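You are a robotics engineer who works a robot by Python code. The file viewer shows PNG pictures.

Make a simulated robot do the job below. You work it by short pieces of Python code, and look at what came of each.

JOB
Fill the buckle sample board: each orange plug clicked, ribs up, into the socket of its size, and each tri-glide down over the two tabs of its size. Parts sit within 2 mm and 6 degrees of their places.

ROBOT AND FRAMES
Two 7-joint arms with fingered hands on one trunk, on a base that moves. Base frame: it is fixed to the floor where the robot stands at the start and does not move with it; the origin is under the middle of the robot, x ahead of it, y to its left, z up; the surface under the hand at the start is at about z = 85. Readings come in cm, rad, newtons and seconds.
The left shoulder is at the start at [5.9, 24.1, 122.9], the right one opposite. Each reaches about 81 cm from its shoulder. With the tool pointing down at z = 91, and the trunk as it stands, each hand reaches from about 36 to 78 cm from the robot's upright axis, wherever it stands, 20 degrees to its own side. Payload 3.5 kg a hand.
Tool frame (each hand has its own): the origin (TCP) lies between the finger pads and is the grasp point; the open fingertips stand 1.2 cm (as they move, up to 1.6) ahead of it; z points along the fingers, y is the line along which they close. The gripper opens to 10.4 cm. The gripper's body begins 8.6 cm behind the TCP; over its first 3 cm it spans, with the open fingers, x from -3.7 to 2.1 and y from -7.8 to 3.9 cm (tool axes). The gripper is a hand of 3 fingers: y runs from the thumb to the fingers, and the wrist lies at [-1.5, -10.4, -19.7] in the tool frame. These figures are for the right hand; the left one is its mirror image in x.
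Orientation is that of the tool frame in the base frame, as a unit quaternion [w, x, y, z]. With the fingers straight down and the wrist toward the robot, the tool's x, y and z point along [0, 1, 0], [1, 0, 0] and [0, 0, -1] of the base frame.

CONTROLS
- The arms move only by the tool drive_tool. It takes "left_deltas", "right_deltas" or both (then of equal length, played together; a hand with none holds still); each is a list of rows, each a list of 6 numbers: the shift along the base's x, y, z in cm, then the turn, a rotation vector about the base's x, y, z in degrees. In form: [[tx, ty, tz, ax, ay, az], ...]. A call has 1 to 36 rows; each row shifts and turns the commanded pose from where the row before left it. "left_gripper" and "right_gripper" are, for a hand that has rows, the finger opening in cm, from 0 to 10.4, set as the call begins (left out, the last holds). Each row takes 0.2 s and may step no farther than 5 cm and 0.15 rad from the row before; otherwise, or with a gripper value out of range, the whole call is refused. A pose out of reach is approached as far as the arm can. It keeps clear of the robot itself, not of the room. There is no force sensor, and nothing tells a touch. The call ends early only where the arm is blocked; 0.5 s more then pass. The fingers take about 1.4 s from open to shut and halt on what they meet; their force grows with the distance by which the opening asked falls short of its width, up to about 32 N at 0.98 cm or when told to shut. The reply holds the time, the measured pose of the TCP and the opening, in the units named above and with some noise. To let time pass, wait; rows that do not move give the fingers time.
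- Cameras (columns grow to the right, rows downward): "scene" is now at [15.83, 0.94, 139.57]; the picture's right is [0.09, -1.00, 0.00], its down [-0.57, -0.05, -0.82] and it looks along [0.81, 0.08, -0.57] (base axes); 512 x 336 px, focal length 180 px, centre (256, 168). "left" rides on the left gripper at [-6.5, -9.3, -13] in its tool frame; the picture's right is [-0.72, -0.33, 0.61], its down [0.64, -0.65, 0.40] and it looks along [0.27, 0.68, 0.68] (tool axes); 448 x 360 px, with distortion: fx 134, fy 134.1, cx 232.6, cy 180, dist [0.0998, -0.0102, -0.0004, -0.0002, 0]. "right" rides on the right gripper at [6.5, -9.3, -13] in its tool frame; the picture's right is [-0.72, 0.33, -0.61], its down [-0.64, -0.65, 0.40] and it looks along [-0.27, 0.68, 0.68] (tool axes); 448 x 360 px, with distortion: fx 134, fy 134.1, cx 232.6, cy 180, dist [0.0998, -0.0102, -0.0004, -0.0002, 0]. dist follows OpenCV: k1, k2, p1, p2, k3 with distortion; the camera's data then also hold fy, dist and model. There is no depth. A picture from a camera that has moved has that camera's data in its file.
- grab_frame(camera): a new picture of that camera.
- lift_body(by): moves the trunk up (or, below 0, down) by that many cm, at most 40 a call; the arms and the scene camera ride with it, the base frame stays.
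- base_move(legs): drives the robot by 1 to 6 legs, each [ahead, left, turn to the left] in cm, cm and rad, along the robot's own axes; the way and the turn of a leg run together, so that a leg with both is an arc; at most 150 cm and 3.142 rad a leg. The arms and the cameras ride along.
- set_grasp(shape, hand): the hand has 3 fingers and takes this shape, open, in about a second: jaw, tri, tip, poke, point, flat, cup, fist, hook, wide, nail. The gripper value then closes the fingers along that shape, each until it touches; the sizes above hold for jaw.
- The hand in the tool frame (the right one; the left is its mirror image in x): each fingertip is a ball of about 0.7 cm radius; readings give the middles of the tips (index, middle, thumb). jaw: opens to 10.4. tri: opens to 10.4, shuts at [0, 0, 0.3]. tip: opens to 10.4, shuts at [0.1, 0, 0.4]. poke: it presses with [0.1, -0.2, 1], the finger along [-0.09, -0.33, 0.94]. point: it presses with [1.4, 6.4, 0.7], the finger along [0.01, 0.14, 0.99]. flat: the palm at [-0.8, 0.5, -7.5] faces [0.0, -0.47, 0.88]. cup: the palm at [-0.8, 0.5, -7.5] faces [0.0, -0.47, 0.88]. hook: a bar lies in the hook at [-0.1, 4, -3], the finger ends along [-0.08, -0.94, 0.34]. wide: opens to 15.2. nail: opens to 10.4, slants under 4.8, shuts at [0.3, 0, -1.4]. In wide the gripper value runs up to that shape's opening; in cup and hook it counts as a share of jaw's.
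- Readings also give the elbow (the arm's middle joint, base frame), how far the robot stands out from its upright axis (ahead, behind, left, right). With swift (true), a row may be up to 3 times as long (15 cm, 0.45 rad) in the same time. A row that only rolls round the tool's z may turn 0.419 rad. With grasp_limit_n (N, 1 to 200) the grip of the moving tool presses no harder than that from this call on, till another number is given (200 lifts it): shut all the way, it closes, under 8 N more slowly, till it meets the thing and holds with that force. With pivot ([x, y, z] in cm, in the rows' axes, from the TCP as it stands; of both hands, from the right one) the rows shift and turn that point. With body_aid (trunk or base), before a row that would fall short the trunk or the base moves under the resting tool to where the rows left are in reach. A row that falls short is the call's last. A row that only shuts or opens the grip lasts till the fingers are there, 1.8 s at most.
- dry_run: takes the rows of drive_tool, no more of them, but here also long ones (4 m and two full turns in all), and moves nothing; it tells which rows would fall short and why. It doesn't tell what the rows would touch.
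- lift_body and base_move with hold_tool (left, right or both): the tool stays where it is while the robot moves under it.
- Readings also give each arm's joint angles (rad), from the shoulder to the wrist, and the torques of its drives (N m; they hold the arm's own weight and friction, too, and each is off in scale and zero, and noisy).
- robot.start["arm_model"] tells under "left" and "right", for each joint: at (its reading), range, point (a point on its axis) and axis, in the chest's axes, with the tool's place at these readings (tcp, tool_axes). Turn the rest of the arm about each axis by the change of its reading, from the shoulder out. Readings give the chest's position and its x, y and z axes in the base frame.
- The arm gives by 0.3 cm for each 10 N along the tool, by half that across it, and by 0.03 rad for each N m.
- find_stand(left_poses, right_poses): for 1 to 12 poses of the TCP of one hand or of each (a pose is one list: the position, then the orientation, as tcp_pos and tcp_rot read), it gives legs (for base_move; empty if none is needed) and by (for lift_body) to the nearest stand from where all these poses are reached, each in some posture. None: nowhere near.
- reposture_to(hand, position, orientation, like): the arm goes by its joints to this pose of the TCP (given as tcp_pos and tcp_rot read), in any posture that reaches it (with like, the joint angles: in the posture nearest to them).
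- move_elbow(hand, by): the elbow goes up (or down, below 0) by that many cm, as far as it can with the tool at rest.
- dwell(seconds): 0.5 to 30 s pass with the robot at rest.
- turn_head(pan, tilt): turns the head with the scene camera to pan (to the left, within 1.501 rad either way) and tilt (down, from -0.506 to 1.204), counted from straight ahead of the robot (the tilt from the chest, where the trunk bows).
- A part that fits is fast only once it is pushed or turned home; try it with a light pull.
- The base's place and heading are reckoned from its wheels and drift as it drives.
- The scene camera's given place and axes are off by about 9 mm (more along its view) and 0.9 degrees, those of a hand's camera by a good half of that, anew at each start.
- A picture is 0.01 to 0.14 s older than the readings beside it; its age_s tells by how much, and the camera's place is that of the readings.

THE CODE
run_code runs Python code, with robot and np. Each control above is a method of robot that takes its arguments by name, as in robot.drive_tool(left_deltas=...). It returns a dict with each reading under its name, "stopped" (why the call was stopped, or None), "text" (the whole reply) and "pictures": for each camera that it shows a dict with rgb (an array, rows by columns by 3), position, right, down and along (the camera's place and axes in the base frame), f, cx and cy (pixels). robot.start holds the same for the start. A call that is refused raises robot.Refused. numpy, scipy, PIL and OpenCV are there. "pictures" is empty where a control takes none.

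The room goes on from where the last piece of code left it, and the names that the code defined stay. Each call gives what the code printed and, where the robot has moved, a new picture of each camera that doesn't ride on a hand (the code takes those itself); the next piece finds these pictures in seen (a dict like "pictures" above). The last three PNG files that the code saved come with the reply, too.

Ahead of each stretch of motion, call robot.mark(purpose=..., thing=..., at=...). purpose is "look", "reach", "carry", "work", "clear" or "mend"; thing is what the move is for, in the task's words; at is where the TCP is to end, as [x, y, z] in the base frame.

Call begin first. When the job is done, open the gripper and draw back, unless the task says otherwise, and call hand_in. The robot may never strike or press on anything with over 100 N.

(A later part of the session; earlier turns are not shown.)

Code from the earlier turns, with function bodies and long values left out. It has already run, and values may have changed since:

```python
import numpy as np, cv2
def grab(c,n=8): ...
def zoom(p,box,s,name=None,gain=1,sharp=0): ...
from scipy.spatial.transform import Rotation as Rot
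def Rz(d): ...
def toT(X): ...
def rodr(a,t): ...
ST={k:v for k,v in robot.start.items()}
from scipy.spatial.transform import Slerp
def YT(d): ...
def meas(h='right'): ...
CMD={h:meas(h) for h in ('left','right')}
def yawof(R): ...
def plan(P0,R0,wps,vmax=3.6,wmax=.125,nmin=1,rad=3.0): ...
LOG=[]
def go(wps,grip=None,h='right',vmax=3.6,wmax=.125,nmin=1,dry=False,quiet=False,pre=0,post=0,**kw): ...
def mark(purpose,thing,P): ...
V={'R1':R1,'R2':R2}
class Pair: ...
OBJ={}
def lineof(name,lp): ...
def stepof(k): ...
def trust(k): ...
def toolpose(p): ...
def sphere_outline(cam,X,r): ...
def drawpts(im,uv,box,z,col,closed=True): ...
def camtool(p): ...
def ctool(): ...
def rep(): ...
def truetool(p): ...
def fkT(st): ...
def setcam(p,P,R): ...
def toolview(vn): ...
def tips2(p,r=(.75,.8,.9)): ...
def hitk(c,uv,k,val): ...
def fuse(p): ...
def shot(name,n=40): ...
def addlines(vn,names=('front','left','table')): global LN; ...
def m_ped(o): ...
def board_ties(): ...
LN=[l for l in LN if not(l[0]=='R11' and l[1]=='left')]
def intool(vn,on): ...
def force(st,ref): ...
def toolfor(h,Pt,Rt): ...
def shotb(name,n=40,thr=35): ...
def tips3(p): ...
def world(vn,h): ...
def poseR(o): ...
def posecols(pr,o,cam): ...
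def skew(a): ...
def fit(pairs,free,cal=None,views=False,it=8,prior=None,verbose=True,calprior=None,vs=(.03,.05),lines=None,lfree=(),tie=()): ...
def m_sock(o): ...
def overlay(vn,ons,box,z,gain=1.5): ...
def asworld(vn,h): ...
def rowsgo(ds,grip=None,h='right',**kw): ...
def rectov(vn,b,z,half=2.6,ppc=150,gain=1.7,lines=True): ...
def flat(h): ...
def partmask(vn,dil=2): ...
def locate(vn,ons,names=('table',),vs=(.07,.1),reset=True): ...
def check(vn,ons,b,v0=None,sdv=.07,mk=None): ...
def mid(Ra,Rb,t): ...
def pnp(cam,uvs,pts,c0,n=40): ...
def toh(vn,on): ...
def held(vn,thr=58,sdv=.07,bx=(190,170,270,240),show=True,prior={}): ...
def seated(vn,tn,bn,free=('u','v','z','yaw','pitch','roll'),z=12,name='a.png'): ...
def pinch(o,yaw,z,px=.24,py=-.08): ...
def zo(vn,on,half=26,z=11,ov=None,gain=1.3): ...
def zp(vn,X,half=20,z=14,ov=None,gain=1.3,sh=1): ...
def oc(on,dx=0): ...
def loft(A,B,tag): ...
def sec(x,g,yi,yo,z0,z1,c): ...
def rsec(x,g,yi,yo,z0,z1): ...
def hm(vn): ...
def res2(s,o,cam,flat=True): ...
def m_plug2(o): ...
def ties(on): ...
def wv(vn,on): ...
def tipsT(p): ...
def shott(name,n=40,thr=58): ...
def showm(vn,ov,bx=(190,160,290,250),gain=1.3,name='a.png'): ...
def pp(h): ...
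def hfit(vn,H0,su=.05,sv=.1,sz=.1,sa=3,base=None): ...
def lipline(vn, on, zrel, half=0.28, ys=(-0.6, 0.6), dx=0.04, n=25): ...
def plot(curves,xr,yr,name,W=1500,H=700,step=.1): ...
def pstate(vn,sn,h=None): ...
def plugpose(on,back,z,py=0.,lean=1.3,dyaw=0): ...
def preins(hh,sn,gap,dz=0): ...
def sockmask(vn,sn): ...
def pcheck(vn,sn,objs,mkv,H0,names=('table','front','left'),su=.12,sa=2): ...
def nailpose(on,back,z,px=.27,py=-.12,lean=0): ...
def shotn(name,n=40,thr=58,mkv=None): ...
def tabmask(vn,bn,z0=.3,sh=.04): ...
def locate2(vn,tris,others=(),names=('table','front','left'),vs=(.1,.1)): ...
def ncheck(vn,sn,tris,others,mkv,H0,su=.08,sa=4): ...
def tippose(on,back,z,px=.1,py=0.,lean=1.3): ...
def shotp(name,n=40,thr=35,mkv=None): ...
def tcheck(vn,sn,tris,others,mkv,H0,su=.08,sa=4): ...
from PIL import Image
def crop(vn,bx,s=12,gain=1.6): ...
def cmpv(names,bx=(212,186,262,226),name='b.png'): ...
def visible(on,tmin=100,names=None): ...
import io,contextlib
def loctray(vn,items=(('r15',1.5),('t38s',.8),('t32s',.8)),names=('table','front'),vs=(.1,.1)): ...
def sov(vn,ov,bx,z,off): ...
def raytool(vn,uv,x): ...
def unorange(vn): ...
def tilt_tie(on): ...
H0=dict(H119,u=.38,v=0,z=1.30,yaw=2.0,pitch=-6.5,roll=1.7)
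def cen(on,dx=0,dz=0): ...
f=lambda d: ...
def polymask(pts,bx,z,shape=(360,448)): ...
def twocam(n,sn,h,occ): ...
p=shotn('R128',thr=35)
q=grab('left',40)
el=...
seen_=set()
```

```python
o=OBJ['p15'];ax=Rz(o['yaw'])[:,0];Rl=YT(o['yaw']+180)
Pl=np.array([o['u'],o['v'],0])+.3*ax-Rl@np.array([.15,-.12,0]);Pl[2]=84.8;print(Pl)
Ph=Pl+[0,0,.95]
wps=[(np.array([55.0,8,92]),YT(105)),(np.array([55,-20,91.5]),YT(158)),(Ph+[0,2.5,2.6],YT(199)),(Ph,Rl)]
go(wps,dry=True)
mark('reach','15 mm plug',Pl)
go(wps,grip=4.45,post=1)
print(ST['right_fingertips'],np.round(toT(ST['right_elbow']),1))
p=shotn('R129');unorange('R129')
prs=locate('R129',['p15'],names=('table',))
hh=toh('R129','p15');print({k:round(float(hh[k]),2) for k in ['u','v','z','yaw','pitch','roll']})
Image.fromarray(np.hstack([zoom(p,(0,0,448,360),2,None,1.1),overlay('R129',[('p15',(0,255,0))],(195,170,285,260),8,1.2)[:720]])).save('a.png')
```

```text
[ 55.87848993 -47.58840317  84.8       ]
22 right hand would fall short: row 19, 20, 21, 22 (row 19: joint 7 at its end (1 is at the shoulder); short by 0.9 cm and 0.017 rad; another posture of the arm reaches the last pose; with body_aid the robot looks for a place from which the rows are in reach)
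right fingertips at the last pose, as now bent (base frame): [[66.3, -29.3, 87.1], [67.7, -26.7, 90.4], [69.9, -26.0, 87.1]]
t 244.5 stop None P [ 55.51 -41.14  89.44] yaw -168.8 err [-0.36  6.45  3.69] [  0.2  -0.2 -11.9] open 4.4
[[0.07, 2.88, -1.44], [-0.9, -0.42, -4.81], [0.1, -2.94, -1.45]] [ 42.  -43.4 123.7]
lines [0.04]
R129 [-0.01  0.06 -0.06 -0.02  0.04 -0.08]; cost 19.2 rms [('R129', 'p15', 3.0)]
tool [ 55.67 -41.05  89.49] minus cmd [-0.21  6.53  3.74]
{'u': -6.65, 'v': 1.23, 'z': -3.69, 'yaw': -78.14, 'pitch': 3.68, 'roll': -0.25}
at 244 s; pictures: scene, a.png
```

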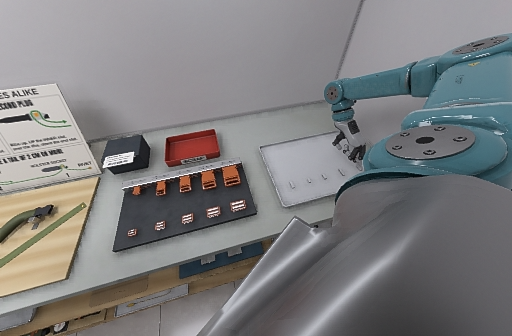

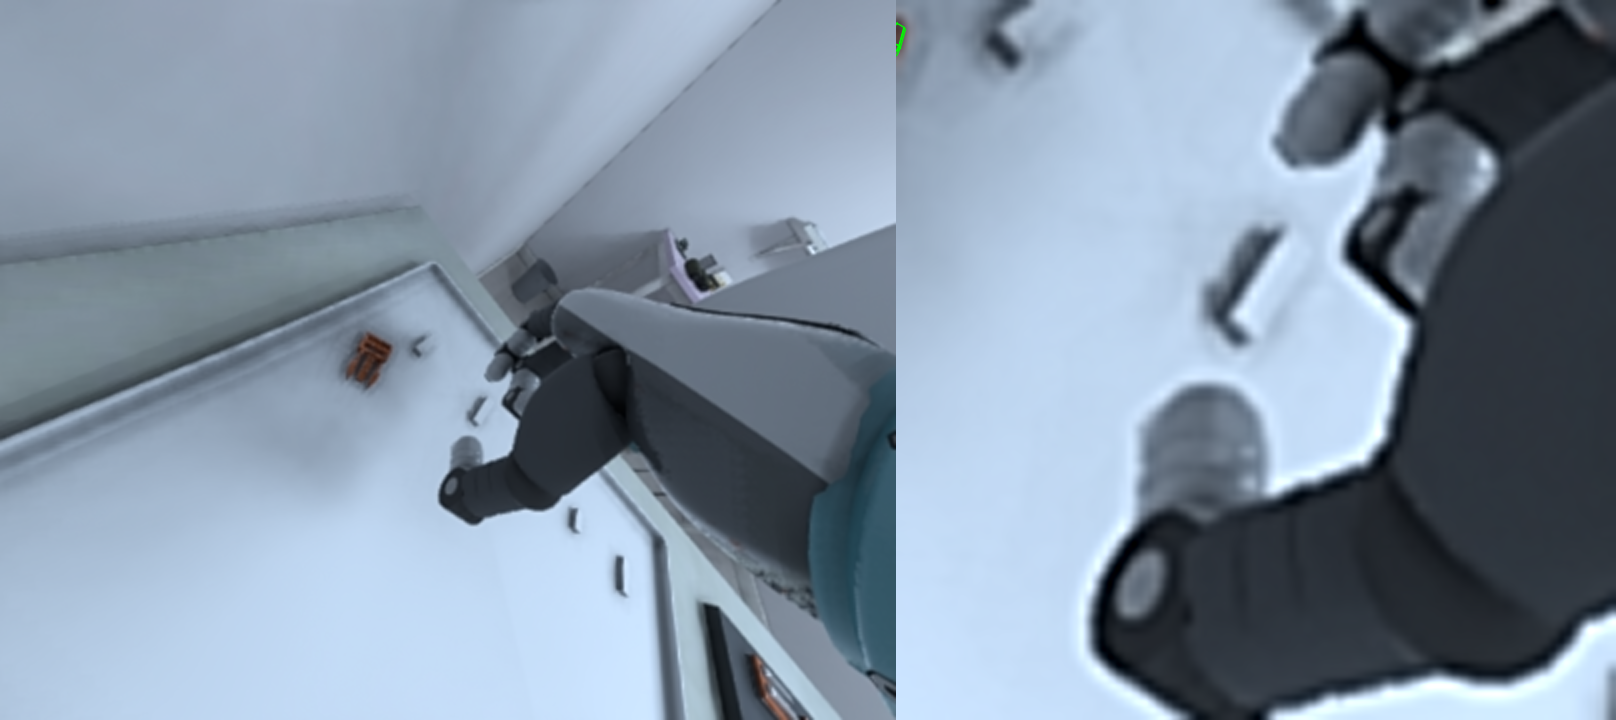

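```python
Pm,Rm_=meas('right');Pt_,Rt_=truetool(V['R129']);CMD['right']=(Pm*.5+Pt_*.5,Rm_)
print(np.round(CMD['right'][0],2),ST['right_joint angles'],ST["right joints allow a turn about the tool's z of"],[j['range'] for j in robot.start['arm_model']['right']['joints']] if isinstance(robot.start['arm_model']['right'],dict) and 'joints' in robot.start['arm_model']['right'] else robot.start['arm_model']['right'])
for psi in [203,196,190,185,180]:
    print(psi,end=' ');go([(Pl+[0,1.5,2.4],YT(min(psi,190))),(Pl,YT(psi))],dry=True)
```

```text
[ 55.59 -41.1   89.46] [1.091, 1.696, -1.536, 1.511, 1.782, -1.663, -3.014] [3.665, 0.0] {'at': [1.12801, 0.54891, -0.53006, 2.04396, 0.72972, -2.00852, 0.7559], 'range': [[-1.15192, 2.96706], [-0.40143, 2.56563], [-2.56563, 2.56563], [0.03491, 2.51327], [-2.86234, 2.86234], [-2.00713, 2.00713], [-3.00197, 3.00197]], 'point': [[2.0, -17.35, 0.0], [2.0, -24.05, 0.0], [8.97, -28.77, -3.31], [26.99, -38.55, -9.11], [31.45, -33.78, -2.4], [35.05, -22.01, 11.98], [38.82, -22.01, 7.97]], 'axis': [[0.0, -1.0, 0.0], [-0.4285, 0.0, -0.9036], [0.7708, -0.5218, -0.3655], [-0.1901, -0.736, 0.6497], [0.19, 0.6217, 0.7599], [0.5004, -0.7272, 0.4699], [0.6845, 0.0, -0.729]], 'slides': [False, False, False, False, False, False, False], 'tcp': [47.56, -20.5, -6.5], 'tool_axes': [[-0.0005, 1.0, -0.0005], [0.9942, 0.0006, 0.108], [0.108, -0.0004, -0.9942]]}
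203 5 right hand would fall short: row 1, 2, 3, 4, 5 (row 1: joint 7 at its end (1 is at the shoulder); short by 1.4 cm and 0.0 rad; another posture of the arm reaches the last pose; with body_aid the robot looks for a place from which the rows are in reach)
right fingertips at the last pose, as now bent (base frame): [[66.0, -29.4, 86.1], [67.8, -26.4, 89.5], [70.4, -25.5, 86.2]]
196 4 right hand would fall short: row 1, 2, 3, 4 (row 1: joint 7 at its end (1 is at the shoulder); short by 1.3 cm and 0.0 rad; another posture of the arm reaches the last pose; with body_aid the robot looks for a place from which the rows are in reach)
right fingertips at the last pose, as now bent (base frame): [[65.8, -29.1, 86.1], [67.9, -26.4, 89.5], [70.6, -25.8, 86.2]]
190 4 right hand would fall short: row 1, 2, 3, 4 (row 1: joint 7 at its end (1 is at the shoulder); short by 1.2 cm and 0.0 rad; another posture of the arm reaches the last pose; with body_aid the robot looks for a place from which the rows are in reach)
right fingertips at the last pose, as now bent (base frame): [[65.6, -28.9, 86.1], [68.1, -26.4, 89.5], [70.8, -26.0, 86.2]]
185 4 right hand would fall short: row 2, 3, 4 (row 2: joint 7 at its end (1 is at the shoulder); short by 3.1 cm and 0.052 rad; another posture of the arm reaches the last pose; with body_aid the robot looks for a place from which the rows are in reach)
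right fingertips at the last pose, as now bent (base frame): [[65.5, -28.6, 86.1], [68.1, -26.4, 89.5], [70.9, -26.3, 86.2]]
180 4 right hand would fall short: row 2, 3, 4 (row 2: joint 7 at its end (1 is at the shoulder); short by 2.1 cm and 0.07 rad; another posture of the arm reaches the last pose; with body_aid the robot looks for a place from which the rows are in reach)
right fingertips at the last pose, as now bent (base frame): [[65.4, -28.4, 86.1], [68.2, -26.4, 89.5], [71.0, -26.5, 86.2]]
at 244 s; pictures: scene
```

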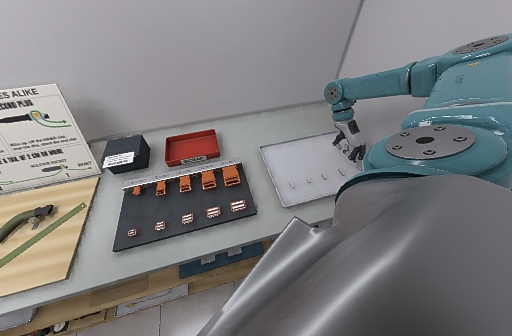

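```python
def reach(wps,**k):
    rows=plan(*CMD['right'],wps,k.get('vmax',3.6),k.get('wmax',.125),1);t=robot.dry_run(right_deltas=rows)['text'];return 'every row is in reach' in t,t.split('\n')[0][:110]
for psi in [203,195,188,175,170]:
    for lean in ([-25,-15,15,25] if psi>180 else [0]):
        R=YT(psi);R=rodr(R[:,1],np.radians(lean))@R
        Rmid=Slerp([0,1],Rot.from_matrix([CMD['right'][1],R]))(.8).as_matrix()
        print(psi,lean,'wrist',np.round(Pl+R@[-1.5,-10.4,-19.7],1),reach([(Pl+[0,3.5,3.4],Rmid),(Pl,R)]))
```

```text
203 -25 wrist [ 68.2 -49.9 103.3] (False, 'right hand would fall short: row 2, 3, 4, 5, 6 (row 2: joint 7 at its end (1 is at the shoulder); short by 0.5')
203 -15 wrist [ 66.9 -46.9 104.2] (False, 'right hand would fall short: row 1, 2, 3, 4, 5 (row 1: joint 7 at its end (1 is at the shoulder); short by 0.3')
203 15 wrist [ 62.9 -37.5 103.4] (True, 'every row is in reach')
203 25 wrist [ 61.7 -34.6 102. ] (True, 'every row is in reach')
195 -25 wrist [ 67.7 -51.6 103.3] (False, 'right hand would fall short: row 2, 3, 4, 5, 6 (row 2: joint 7 at its end (1 is at the shoulder); short by 0.6')
195 -15 wrist [ 66.9 -48.4 104.2] (False, 'right hand would fall short: row 1, 2, 3, 4, 5 (row 1: joint 7 at its end (1 is at the shoulder); short by 0.4')
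195 15 wrist [ 64.2 -38.6 103.4] (True, 'every row is in reach')
195 25 wrist [ 63.4 -35.5 102. ] (True, 'every row is in reach')
188 -25 wrist [ 67.1 -53.  103.3] (False, 'right hand would fall short: row 2, 3, 4, 5, 6 (row 2: joint 7 at its end (1 is at the shoulder); short by 0.6')
188 -15 wrist [ 66.7 -49.8 104.2] (False, 'right hand would fall short: row 1, 2, 3, 4, 5 (row 1: joint 7 at its end (1 is at the shoulder); short by 0.4')
188 15 wrist [ 65.3 -39.7 103.4] (True, 'every row is in reach')
188 25 wrist [ 64.8 -36.6 102. ] (True, 'every row is in reach')
175 0 wrist [ 66.4 -47.  104.5] (False, 'right hand would fall short: row 4, 5 (row 4: joint 3, 7 at its end (1 is at the shoulder); short by 2.1 cm an')
170 0 wrist [ 66.4 -47.9 104.5] (False, 'right hand would fall short: row 5, 6 (row 5: joint 7 at its end (1 is at the shoulder); short by 2.6 cm and 0')
at 244 s; pictures: scene
```

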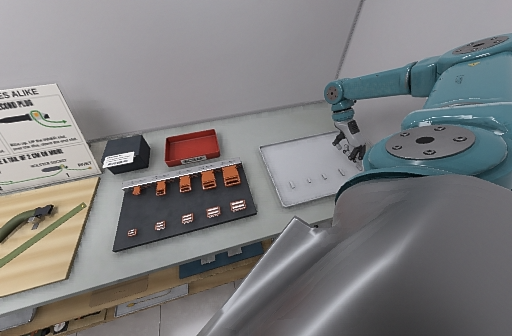

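```python
o=OBJ['p15'];ax=Rz(o['yaw'])[:,0]
R=YT(o['yaw']+180);Rl=rodr(R[:,1],np.radians(15))@R
C=np.array([o['u'],o['v'],0])+.28*ax;C[2]=86.33
Pl=C-Rl@np.array([.1,-.03,-1.45]);Ph=Pl+[0,0,.85];print(Pl)
Rmid=Slerp([0,1],Rot.from_matrix([CMD['right'][1],Rl]))(.85).as_matrix()
wps=[(Ph+[0,2.2,2.0],Rmid),(Ph,Rl)]
ok,t=reach(wps+[(Pl-[0,0,.2],Rl)]);print(ok,t)
ok2,t=reach(wps);print(ok2,t)
if ok and ok2:
    mark('reach','15 mm plug',Pl)
    go(wps,post=1)
    print(ST['right_fingertips'],ST['right_joint angles'])
    p=shotn('R130');unorange('R130')
    prs=locate('R130',['p15'],names=('table',))
    P,R=truetool(V['R130']);Ro=Rz(o['yaw'])
    for t in ST['right_fingertips']: print(np.round(Ro.T@(P+R@np.array(t)-[o['u'],o['v'],85.48]),2))
    Image.fromarray(np.hstack([zoom(p,(0,0,448,360),2,None,1.1),overlay('R130',[('p15',(0,255,0))],(195,170,285,260),8,1.2)[:720]])).save('a.png')
```

```text
[ 56.1116533  -47.95489228  84.90352565]
True every row is in reach
True every row is in reach
t 245.9 stop None P [ 56.31 -47.79  85.55] yaw -157.0 err [ 0.2   0.17 -0.2 ] [-0.3  0.1 -0.2] open 4.4
[[0.07, 2.88, -1.44], [-0.9, -0.42, -4.81], [0.1, -2.94, -1.45]] [0.976, 1.656, -1.606, 1.515, 1.468, -1.504, -2.986]
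R130 [-0.01  0.04 -0.03 -0.03  0.    0.  ]; cost 21.3 rms [('R130', 'p15', 3.2)]
tool [ 56.3  -47.81  85.52] minus cmd [ 0.18  0.14 -0.24]
[-2.4   0.1   1.46]
[0.92 1.91 4.44]
[3.42 0.06 1.45]
at 246 s; pictures: scene, a.png
```

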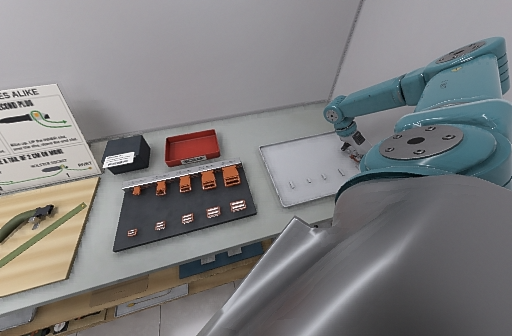

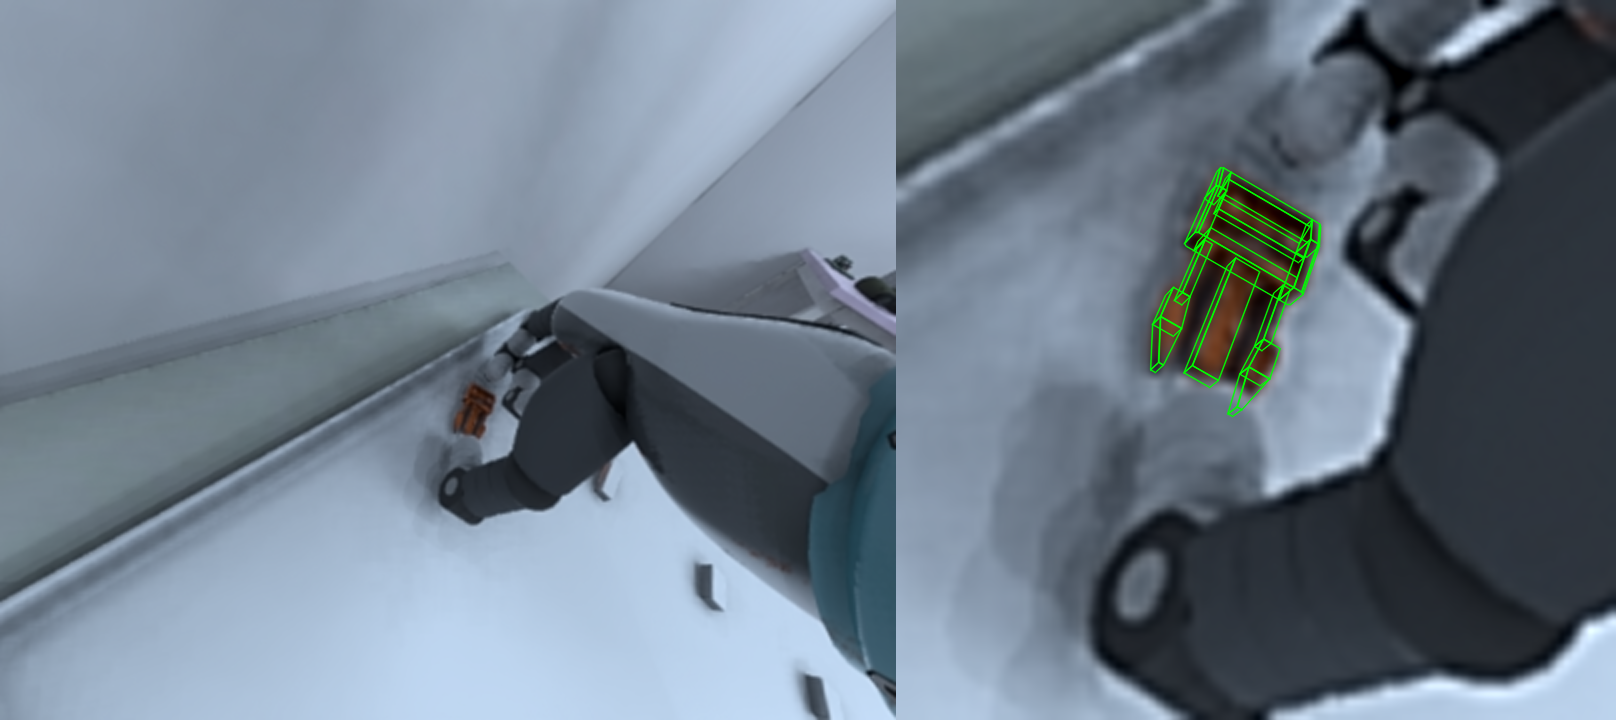

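```python
d=-.24*ax
rowsgo([[d[0],d[1],-.15],[0,0,-.33],[0,0,-.15]])
print(force(ST,V['R130']['st']),ST['right_fingertips'])
rowsgo([[0,0,0]],grip=0,grasp_limit_n=4)
print(force(ST,V['R130']['st']),ST['right_fingertips'])
p=shotn('R131');unorange('R131')
OBJ['p15_0']=dict(OBJ['p15']);V['R131']['dv']=V['R130']['dv'].copy()
OBJ['tmp']=dict(OBJ['p15']);fit([Pair('R131','tmp',w=2.5)],{'tmp':['u','v','z','yaw','pitch','roll']},it=10,prior={('tmp','z'):(85.78,.06),('tmp','pitch'):(3.3,3),('tmp','roll'):(0,3)})
P,R=truetool(V['R131']);Ro=Rz(OBJ['tmp']['yaw'])
for t in ST['right_fingertips']: print(np.round(Ro.T@(P+R@np.array(t)-[OBJ['tmp']['u'],OBJ['tmp']['v'],85.48]),2))
showm('R131',[('tmp',(0,255,0))],gain=1.4,bx=(210,175,280,245))
```

```text
t 246.9 stop None P [ 56.04 -48.01  84.87] yaw -157.0 err [ 0.15  0.04 -0.25] [-0.2  0.2 -0.2] open 4.4
[0.5 0.  0.1] [[0.07, 2.88, -1.44], [-0.9, -0.42, -4.81], [0.1, -2.94, -1.45]]
t 248.2 stop None P [ 56.06 -48.    84.89] yaw -157.0 err [ 0.17  0.05 -0.23] [-0.3  0.1 -0.2] open 3.04
[ 0.5 -0.5 -1.3] [[0.23, 2.22, -1.38], [-0.94, -0.25, -5.14], [0.13, -2.49, -1.55]]
tmp u=55.94(0.05) v=-47.82(0.01) z=85.73(0.06) yaw=21.11(0.58) pitch=-1.54(1.10) roll=-3.07(1.46)
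cost 157.6 rms [('R131', 'tmp', 3.7)]
[-2.11 -0.21  0.89]
[0.31 1.98 4.2 ]
[2.59 0.08 1.01]
at 248 s; pictures: scene, a.png
```

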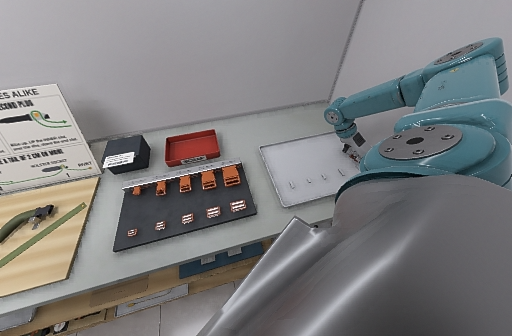

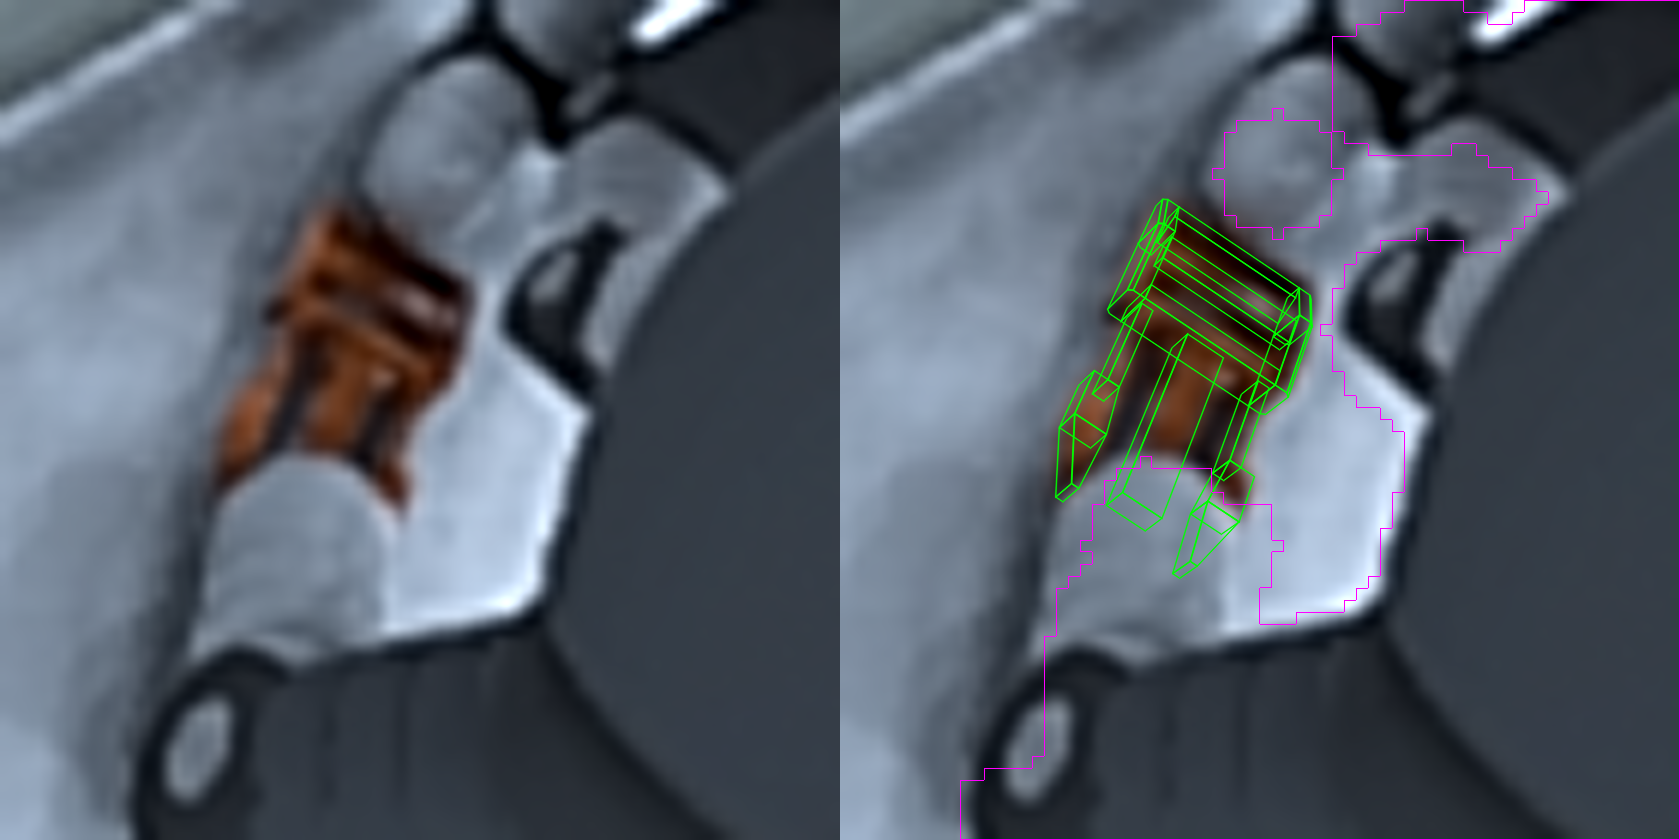

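```python
P0,R0=CMD['right'];P1=P0+[1.8,7.2,0.02]
wps=[(P0+[.4,1.6,.14],R0),(P0+[1.4,5.6,.14],R0),(P1,R0)]
ok,t=reach(wps,vmax=1.3);print(ok,t)
if ok:
    mark('carry','15 mm plug',P1)
    go(wps,vmax=1.3)
    print(force(ST,V['R130']['st']),ST['right_fingertips'])
    p=shotn('R132',n=16)
    cmpv(['R131','R132'],bx=(216,182,266,232))
```

```text
True every row is in reach
t 250.2 stop None P [ 57.68 -40.76  85.12] yaw -157.2 err [-0.01  0.09 -0.02] [-0.3  0.1 -0.3] open 2.98
[-0.4 -2.6 -2.8] [[0.2, 2.19, -1.29], [-0.98, -0.37, -5.5], [0.18, -2.46, -1.42]]
at 250 s; pictures: scene, b.png
```

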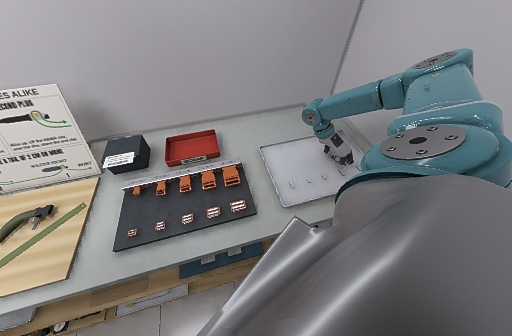

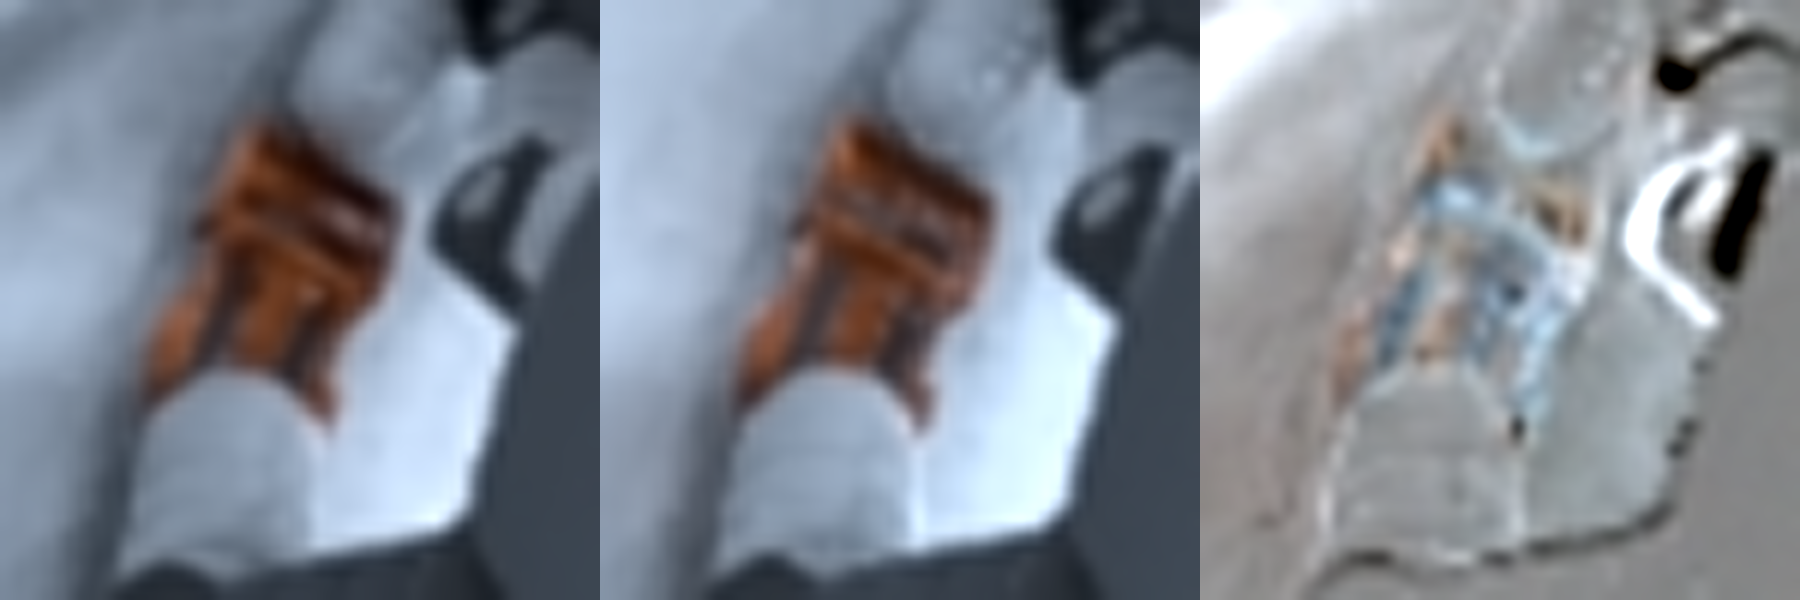

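```python
mark('clear','15 mm plug',CMD['right'][0]+[0,0,1.0])
rowsgo([[0,0,-.2]])
rowsgo([[0,0,0],[0,0,0],[0,0,0],[0,0,0],[0,0,.3],[0,0,.7]],grip=4.5,grasp_limit_n=200)
print(ST['right_fingertips'])
p=shotn('R133');unorange('R133')
V['R133']['dv']=V['R130']['dv'].copy()
OBJ['p15']=dict(OBJ['p15_0'],u=OBJ['tmp']['u']+1.65,v=OBJ['tmp']['v']+7.25,yaw=21.5)
fit([Pair('R133','p15',w=2.5)],{'p15':['u','v','yaw']},it=12)
showm('R133',[('p15',(0,255,0))],gain=1.4,bx=(205,175,275,245))
Pn,Rn=nailpose('p15',.8,84.8,px=.22,py=-.1,lean=0);print(Pn)
Ph=Pn+[0,0,.95]
print(reach([(Ph,Rn)]),reach([(Ph,Rn),(Pn-[0,0,.2],Rn)]))
```

```text
t 250.6 stop None P [ 57.74 -40.87  85.05] yaw -157.2 err [ 0.05 -0.03  0.11] [-0.3  0.1 -0.3] open 2.97
t 253.1 stop None P [ 57.85 -40.71  85.76] yaw -157.0 err [ 0.16  0.14 -0.18] [-0.1  0.1 -0.2] open 4.35
[[0.06, 2.86, -1.4], [-0.91, -0.5, -4.68], [0.07, -3.13, -1.44]]
p15 u=57.67(0.02) v=-40.36(0.01) yaw=18.06(0.79)
cost 374.3 rms [('R133', 'p15', 5.6)]
[ 57.08311624 -40.44083355  84.8       ]
(True, 'every row is in reach') (True, 'every row is in reach')
at 253 s; pictures: scene, a.png
```

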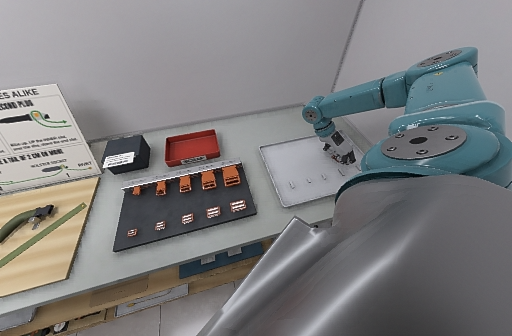

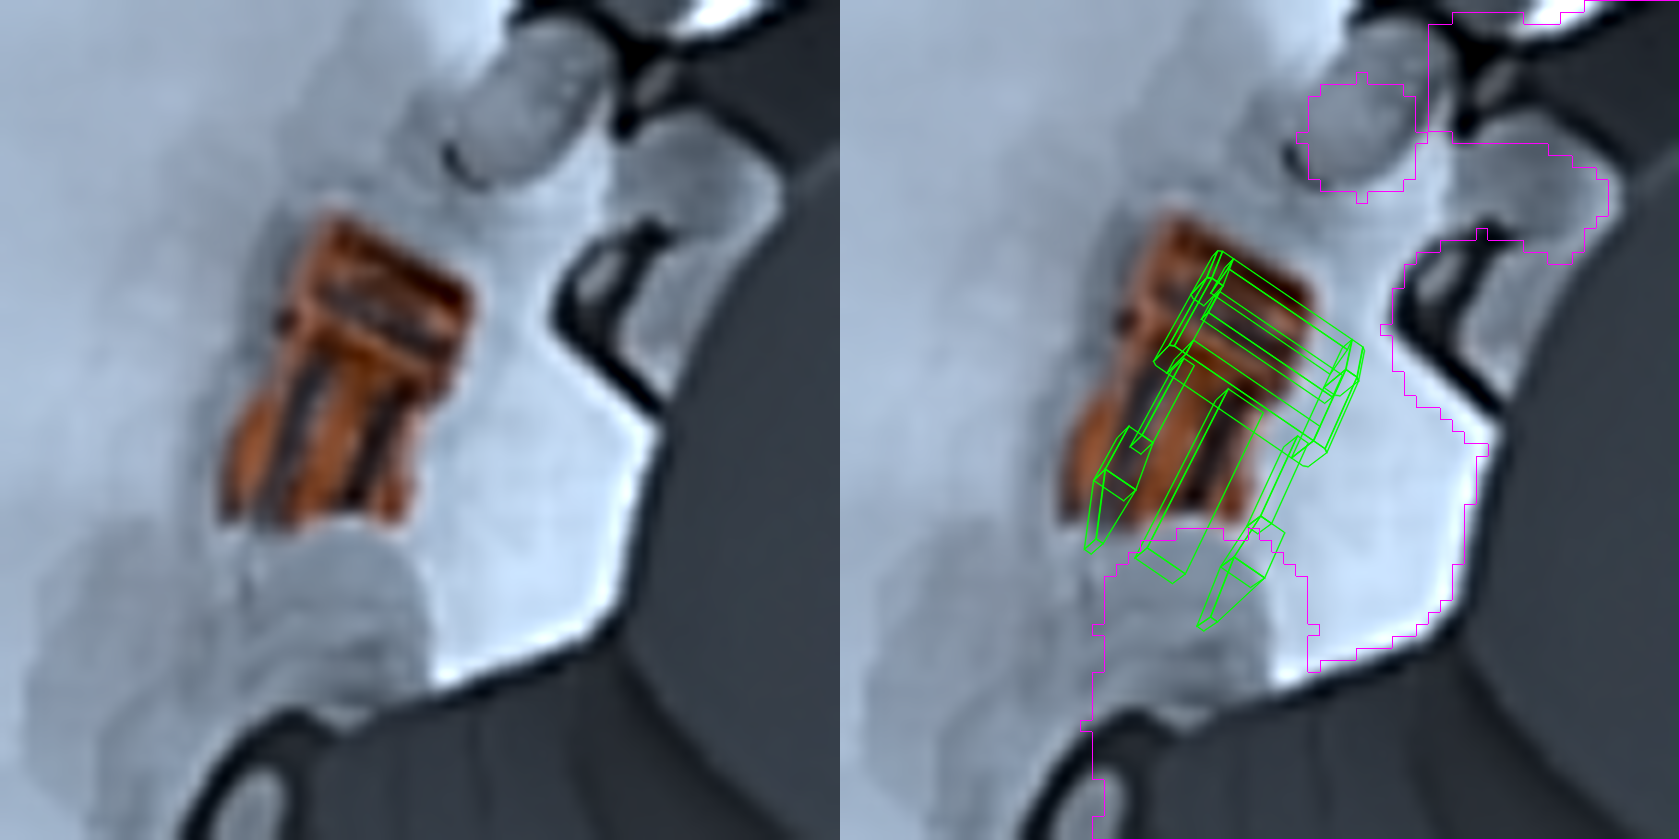

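```python
res=[];b=dict(OBJ['p15'])
for du in [-.4,-.1,.2]:
    for dv in [-.9,-.6,-.3]:
        OBJ['p15']=dict(b,u=b['u']+du,v=b['v']+dv,yaw=22)
        c=fit([Pair('R133','p15',w=2.5)],{'p15':['u','v','yaw']},it=8,verbose=False);res.append((c,dict(OBJ['p15'])))
res.sort(key=lambda x:x[0]);OBJ['p15']=res[0][1];print([round(r[0]) for r in res],{k:round(OBJ['p15'][k],2) for k in ['u','v','z','yaw','pitch']})
showm('R133',[('p15',(0,255,0))],gain=1.4,bx=(205,175,275,245))
Pn,Rn=nailpose('p15',.8,84.8,px=.22,py=-.1,lean=0);print(Pn)
Ph=Pn+[0,0,.95]
Rmid=Slerp([0,1],Rot.from_matrix([CMD['right'][1],Rn]))(.5).as_matrix();Pmid=(CMD['right'][0]+Ph)/2+[0,0,.45]
wps=[(Pmid,Rmid),(Ph,Rn)]
print(reach(wps),reach(wps+[(Pn-[0,0,.2],Rn)]))
```

```text
[137, 137, 137, 139, 329, 336, 360, 367, 374] {'u': 57.64, 'v': -40.98, 'z': 85.76, 'yaw': 25.3, 'pitch': 3.51}
[ 57.07056473 -41.13676706  84.8       ]
(True, 'every row is in reach') (True, 'every row is in reach')
at 253 s; pictures: scene, a.png
```

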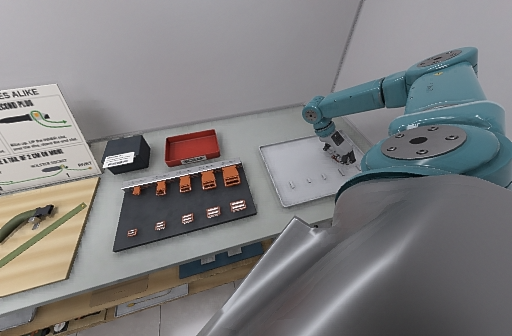

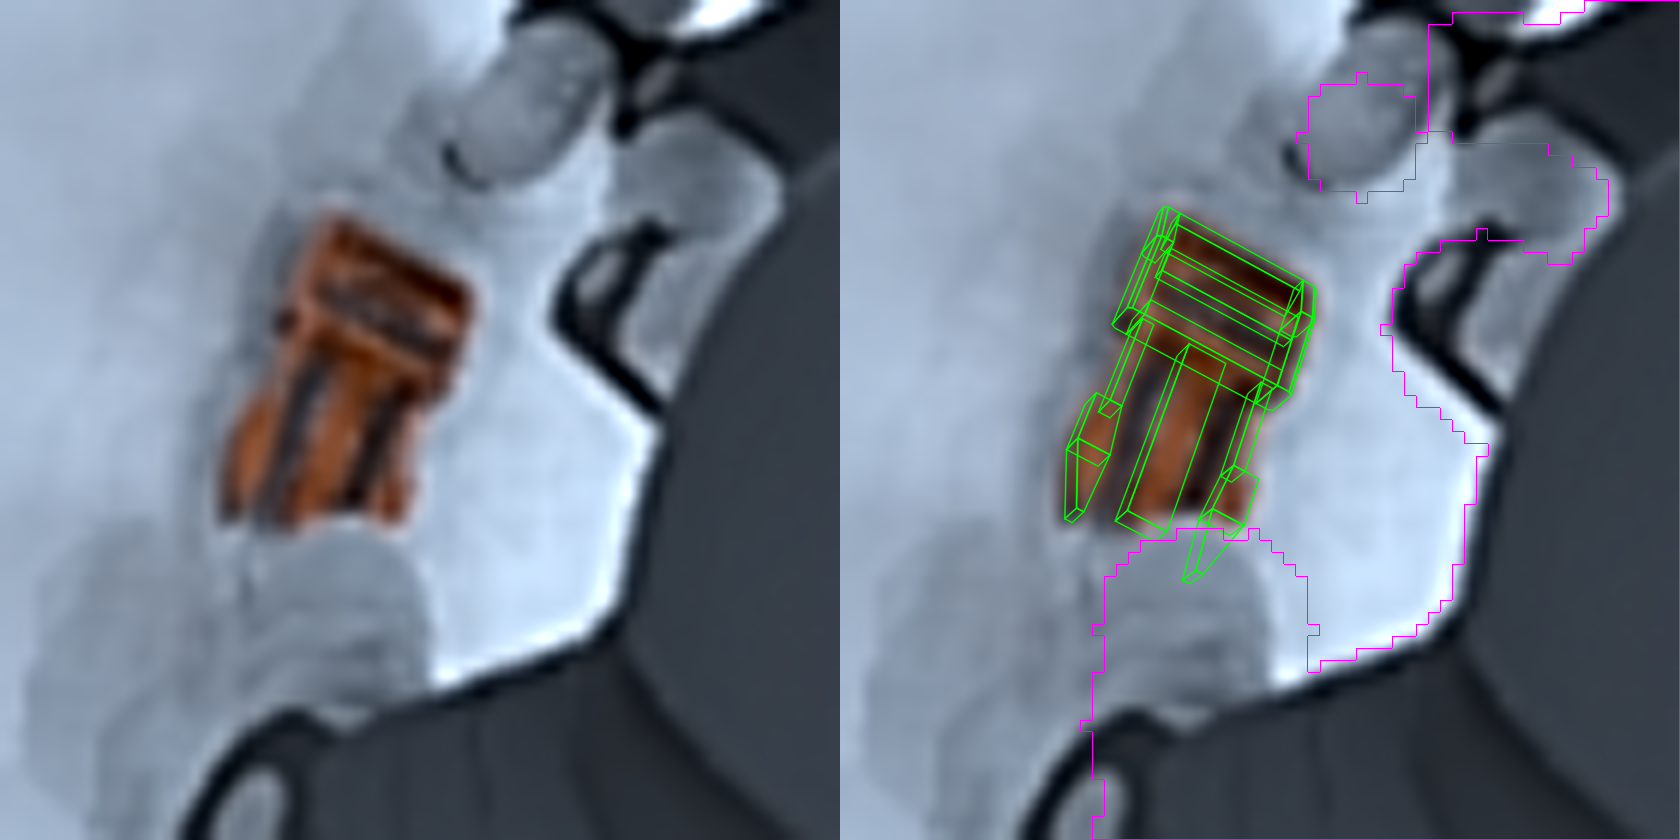

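```python
Pn,Rn=nailpose('p15',.75,84.8,px=.25,py=-.08,lean=0)
Ph=Pn+[0,0,1.0]
wps=[((CMD['right'][0]+Ph)/2+[0,0,.45],Rmid),(Ph,Rn)]
mark('reach','15 mm plug',Pn)
go(wps,grip=2.9,post=1)
print(ST['right_fingertips'],np.round(toT(ST['right_elbow']),1))
p=shotn('R134');unorange('R134')
V['R134']['dv']=np.zeros(6)
with contextlib.redirect_stdout(io.StringIO()): addlines('R134',('table',));addlines('R133',('table',))
V['R133']['dv']=np.zeros(6)
prs=[Pair('R134','p15',w=2),Pair('R133','p15',w=2)]
fit(prs,{'p15':['u','v','yaw']},views=['R133','R134'],vs=(.07,.1),it=10,lines=[l for l in LN if l[0] in('R133','R134')])
P,R=truetool(V['R134']);print(np.round(P,2),np.round(P-CMD['right'][0],2))
hh=toh('R134','p15');print({k:round(float(hh[k]),2) for k in ['u','v','z','yaw','pitch','roll']})
showm('R134',[('p15',(0,255,0))],gain=1.4,bx=(205,175,275,245))
```

```text
t 256.6 stop None P [ 57.28 -41.13  85.67] yaw 115.3 err [ 0.13 -0.01 -0.13] [ 0.5  0.1 -0. ] open 3.0
[[0.16, 2.21, -1.39], [-0.91, -0.5, -4.68], [0.25, -2.28, -1.53]] [ 42.3 -42.9 122.6]
p15 u=57.55(0.05) v=-41.01(0.06) yaw=24.89(0.50)
lines [0.07]
R134 [-0.03 -0.02  0.   -0.02 -0.05  0.03]; R133 [ 0.02 -0.02 -0.07  0.01  0.02  0.  ]; cost 179.1 rms [('R134', 'p15', 3.7), ('R133', 'p15', 3.2)]
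[ 57.23 -41.14  85.66] [ 0.08 -0.02 -0.14]
{'u': 0.35, 'v': -0.02, 'z': 0.1, 'yaw': -0.46, 'pitch': 3.52, 'roll': -0.43}
at 257 s; pictures: scene, a.png
```

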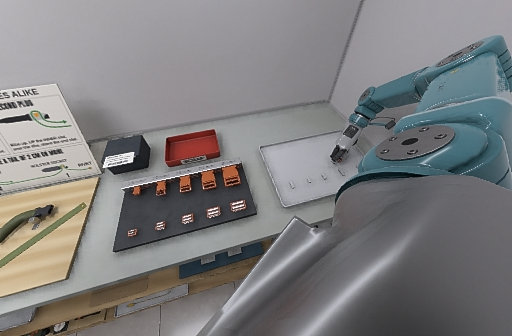

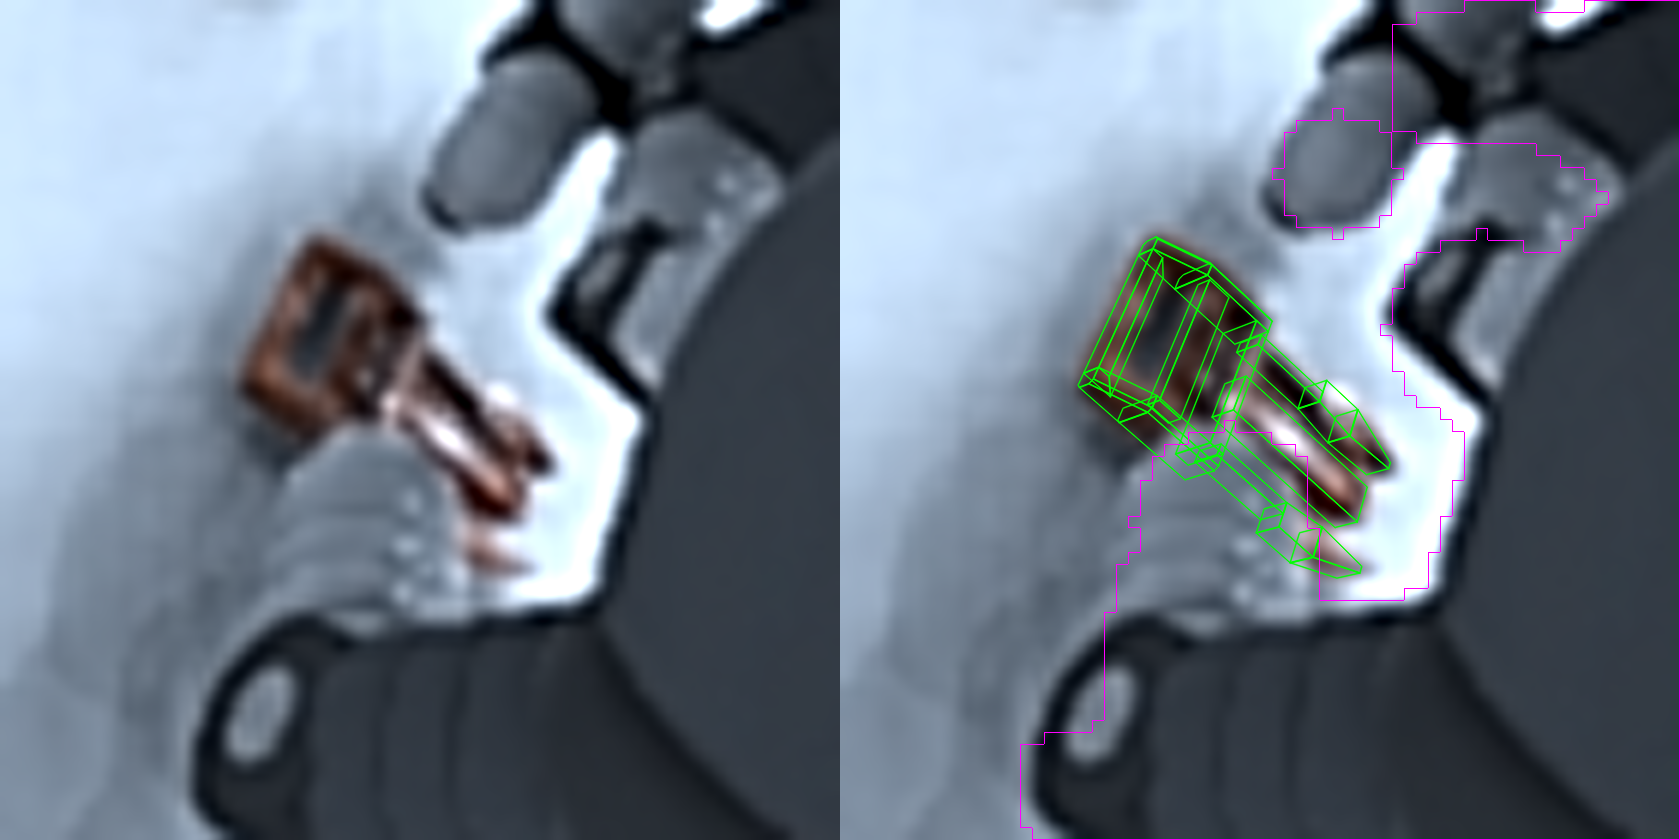

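```python
ax=Rz(OBJ['p15']['yaw'])[:,0];d=-.15*ax
rowsgo([[d[0],d[1],-.3],[0,0,-.4],[0,0,-.2]])
print(force(ST,V['R134']['st']),ST['right_fingertips'])
p=shotn('R135');unorange('R135')
prs=locate('R135',['p15'],names=('table',))
hh=toh('R135','p15');print({k:round(float(hh[k]),2) for k in ['u','v','z','yaw','pitch','roll']})
showm('R135',[('p15',(0,255,0))],gain=1.4,bx=(205,175,275,245))
```

```text
t 257.4 stop None P [ 57.13 -41.17  84.73] yaw 115.3 err [ 0.11  0.01 -0.17] [ 0.4  0.3 -0. ] open 3.0
[-0.2 -0.   1.8] [[0.16, 2.21, -1.39], [-0.91, -0.5, -4.68], [0.25, -2.28, -1.53]]
lines [0.07]
R135 [ 0.01 -0.07 -0.02  0.03 -0.02  0.03]; cost 29.9 rms [('R135', 'p15', 4.0)]
tool [ 57.05 -41.13  84.76] minus cmd [ 0.04  0.05 -0.14]
{'u': 0.51, 'v': -0.09, 'z': 1.0, 'yaw': -0.46, 'pitch': 3.5, 'roll': -0.51}
at 257 s; pictures: scene, a.png
```

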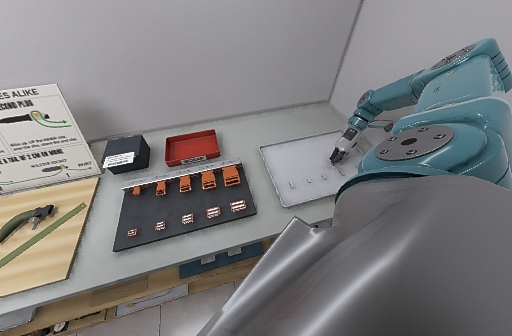

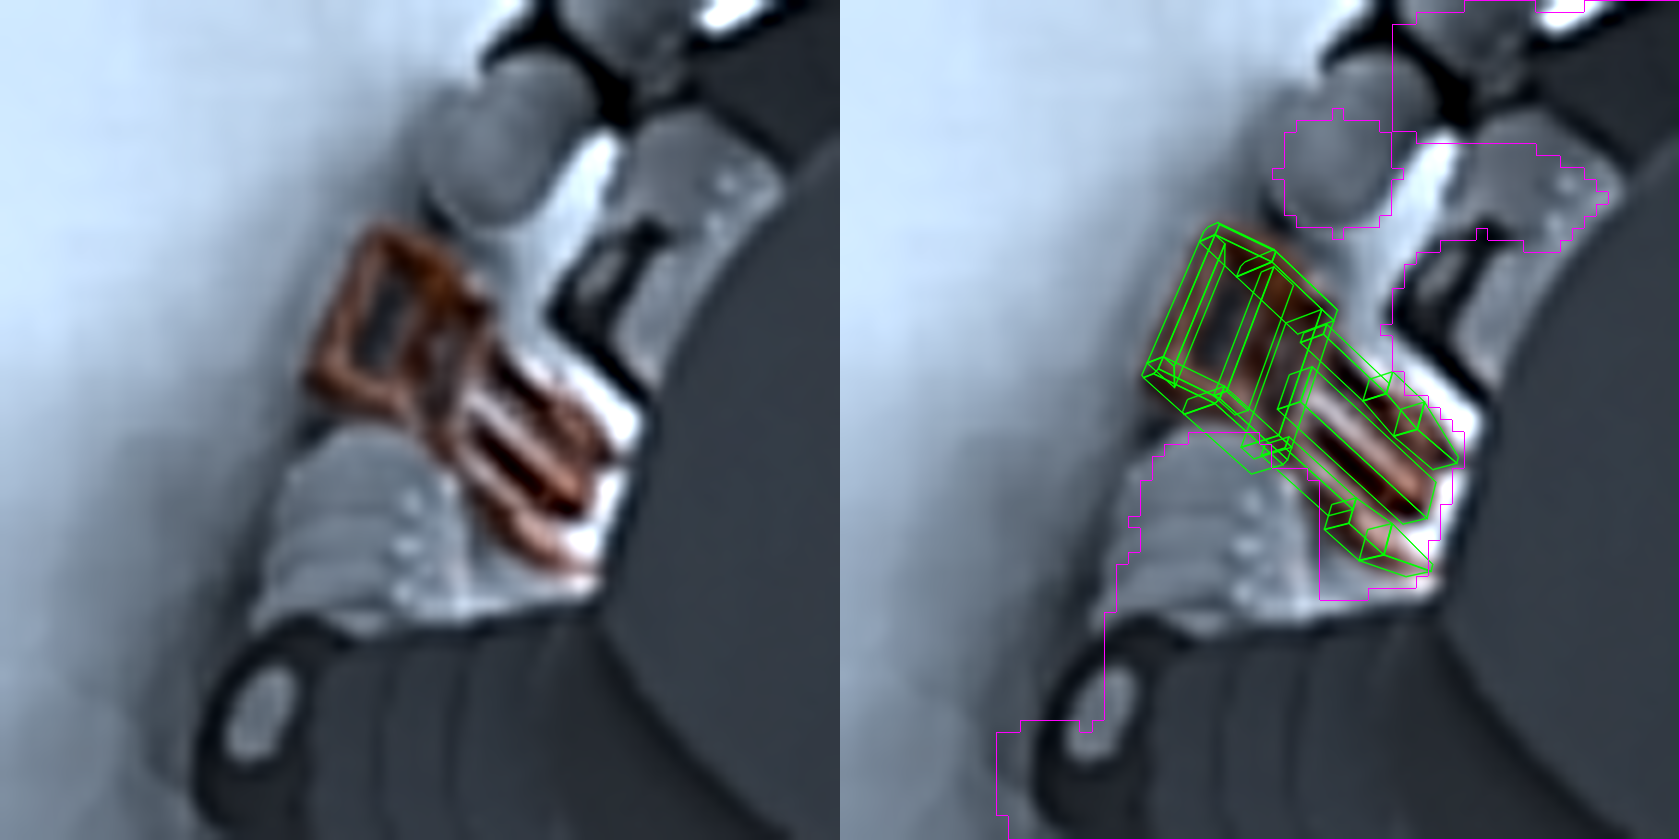

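```python
H135=toh('R135','p15')
rowsgo([[0,0,-.08]])
print(force(ST,V['R134']['st']))
rowsgo([[0,0,0]],grip=0,grasp_limit_n=6)
print(force(ST,V['R134']['st']),ST['right_fingertips'])
p=shotn('R136');unorange('R136')
V['R136']['dv']=V['R135']['dv'].copy()
h=hfit('R136',dict(H135,z=H135['z']+.03),su=.15,sv=.12,sz=.08,sa=4)
print({k:round(float(asworld('R136',h)[k]),2) for k in ['u','v','z','yaw','pitch','roll']})
showm('R136',[(asworld('R136',OBJ['h']),(0,255,0))],gain=1.4,bx=(205,175,275,245))
```

```text
t 257.7 stop None P [ 57.12 -41.2   84.75] yaw 115.3 err [ 0.1  -0.02 -0.07] [ 0.5  0.1 -0. ] open 3.0
[-0.1  0.3  0.3]
t 259.2 stop None P [ 57.11 -41.13  84.91] yaw 115.3 err [0.1  0.06 0.09] [ 0.5  0.1 -0. ] open 1.48
[-0.  -0.3  2. ] [[0.3, 1.46, -1.26], [-0.94, -0.48, -5.29], [0.43, -1.57, -1.48]]
h u=0.46(0.04) v=-0.11(0.05) z=1.02(0.06) yaw=-0.85(1.38) pitch=1.66(1.43) roll=-2.48(1.49)
cost 117.2 rms [('R136h', 'h', 3.7)]
tip in hand [ 2.62 -0.14  0.96]
{'u': 57.46, 'v': -41.07, 'z': 85.93, 'yaw': 24.5, 'pitch': 1.66, 'roll': -2.04}
at 259 s; pictures: scene, a.png
```

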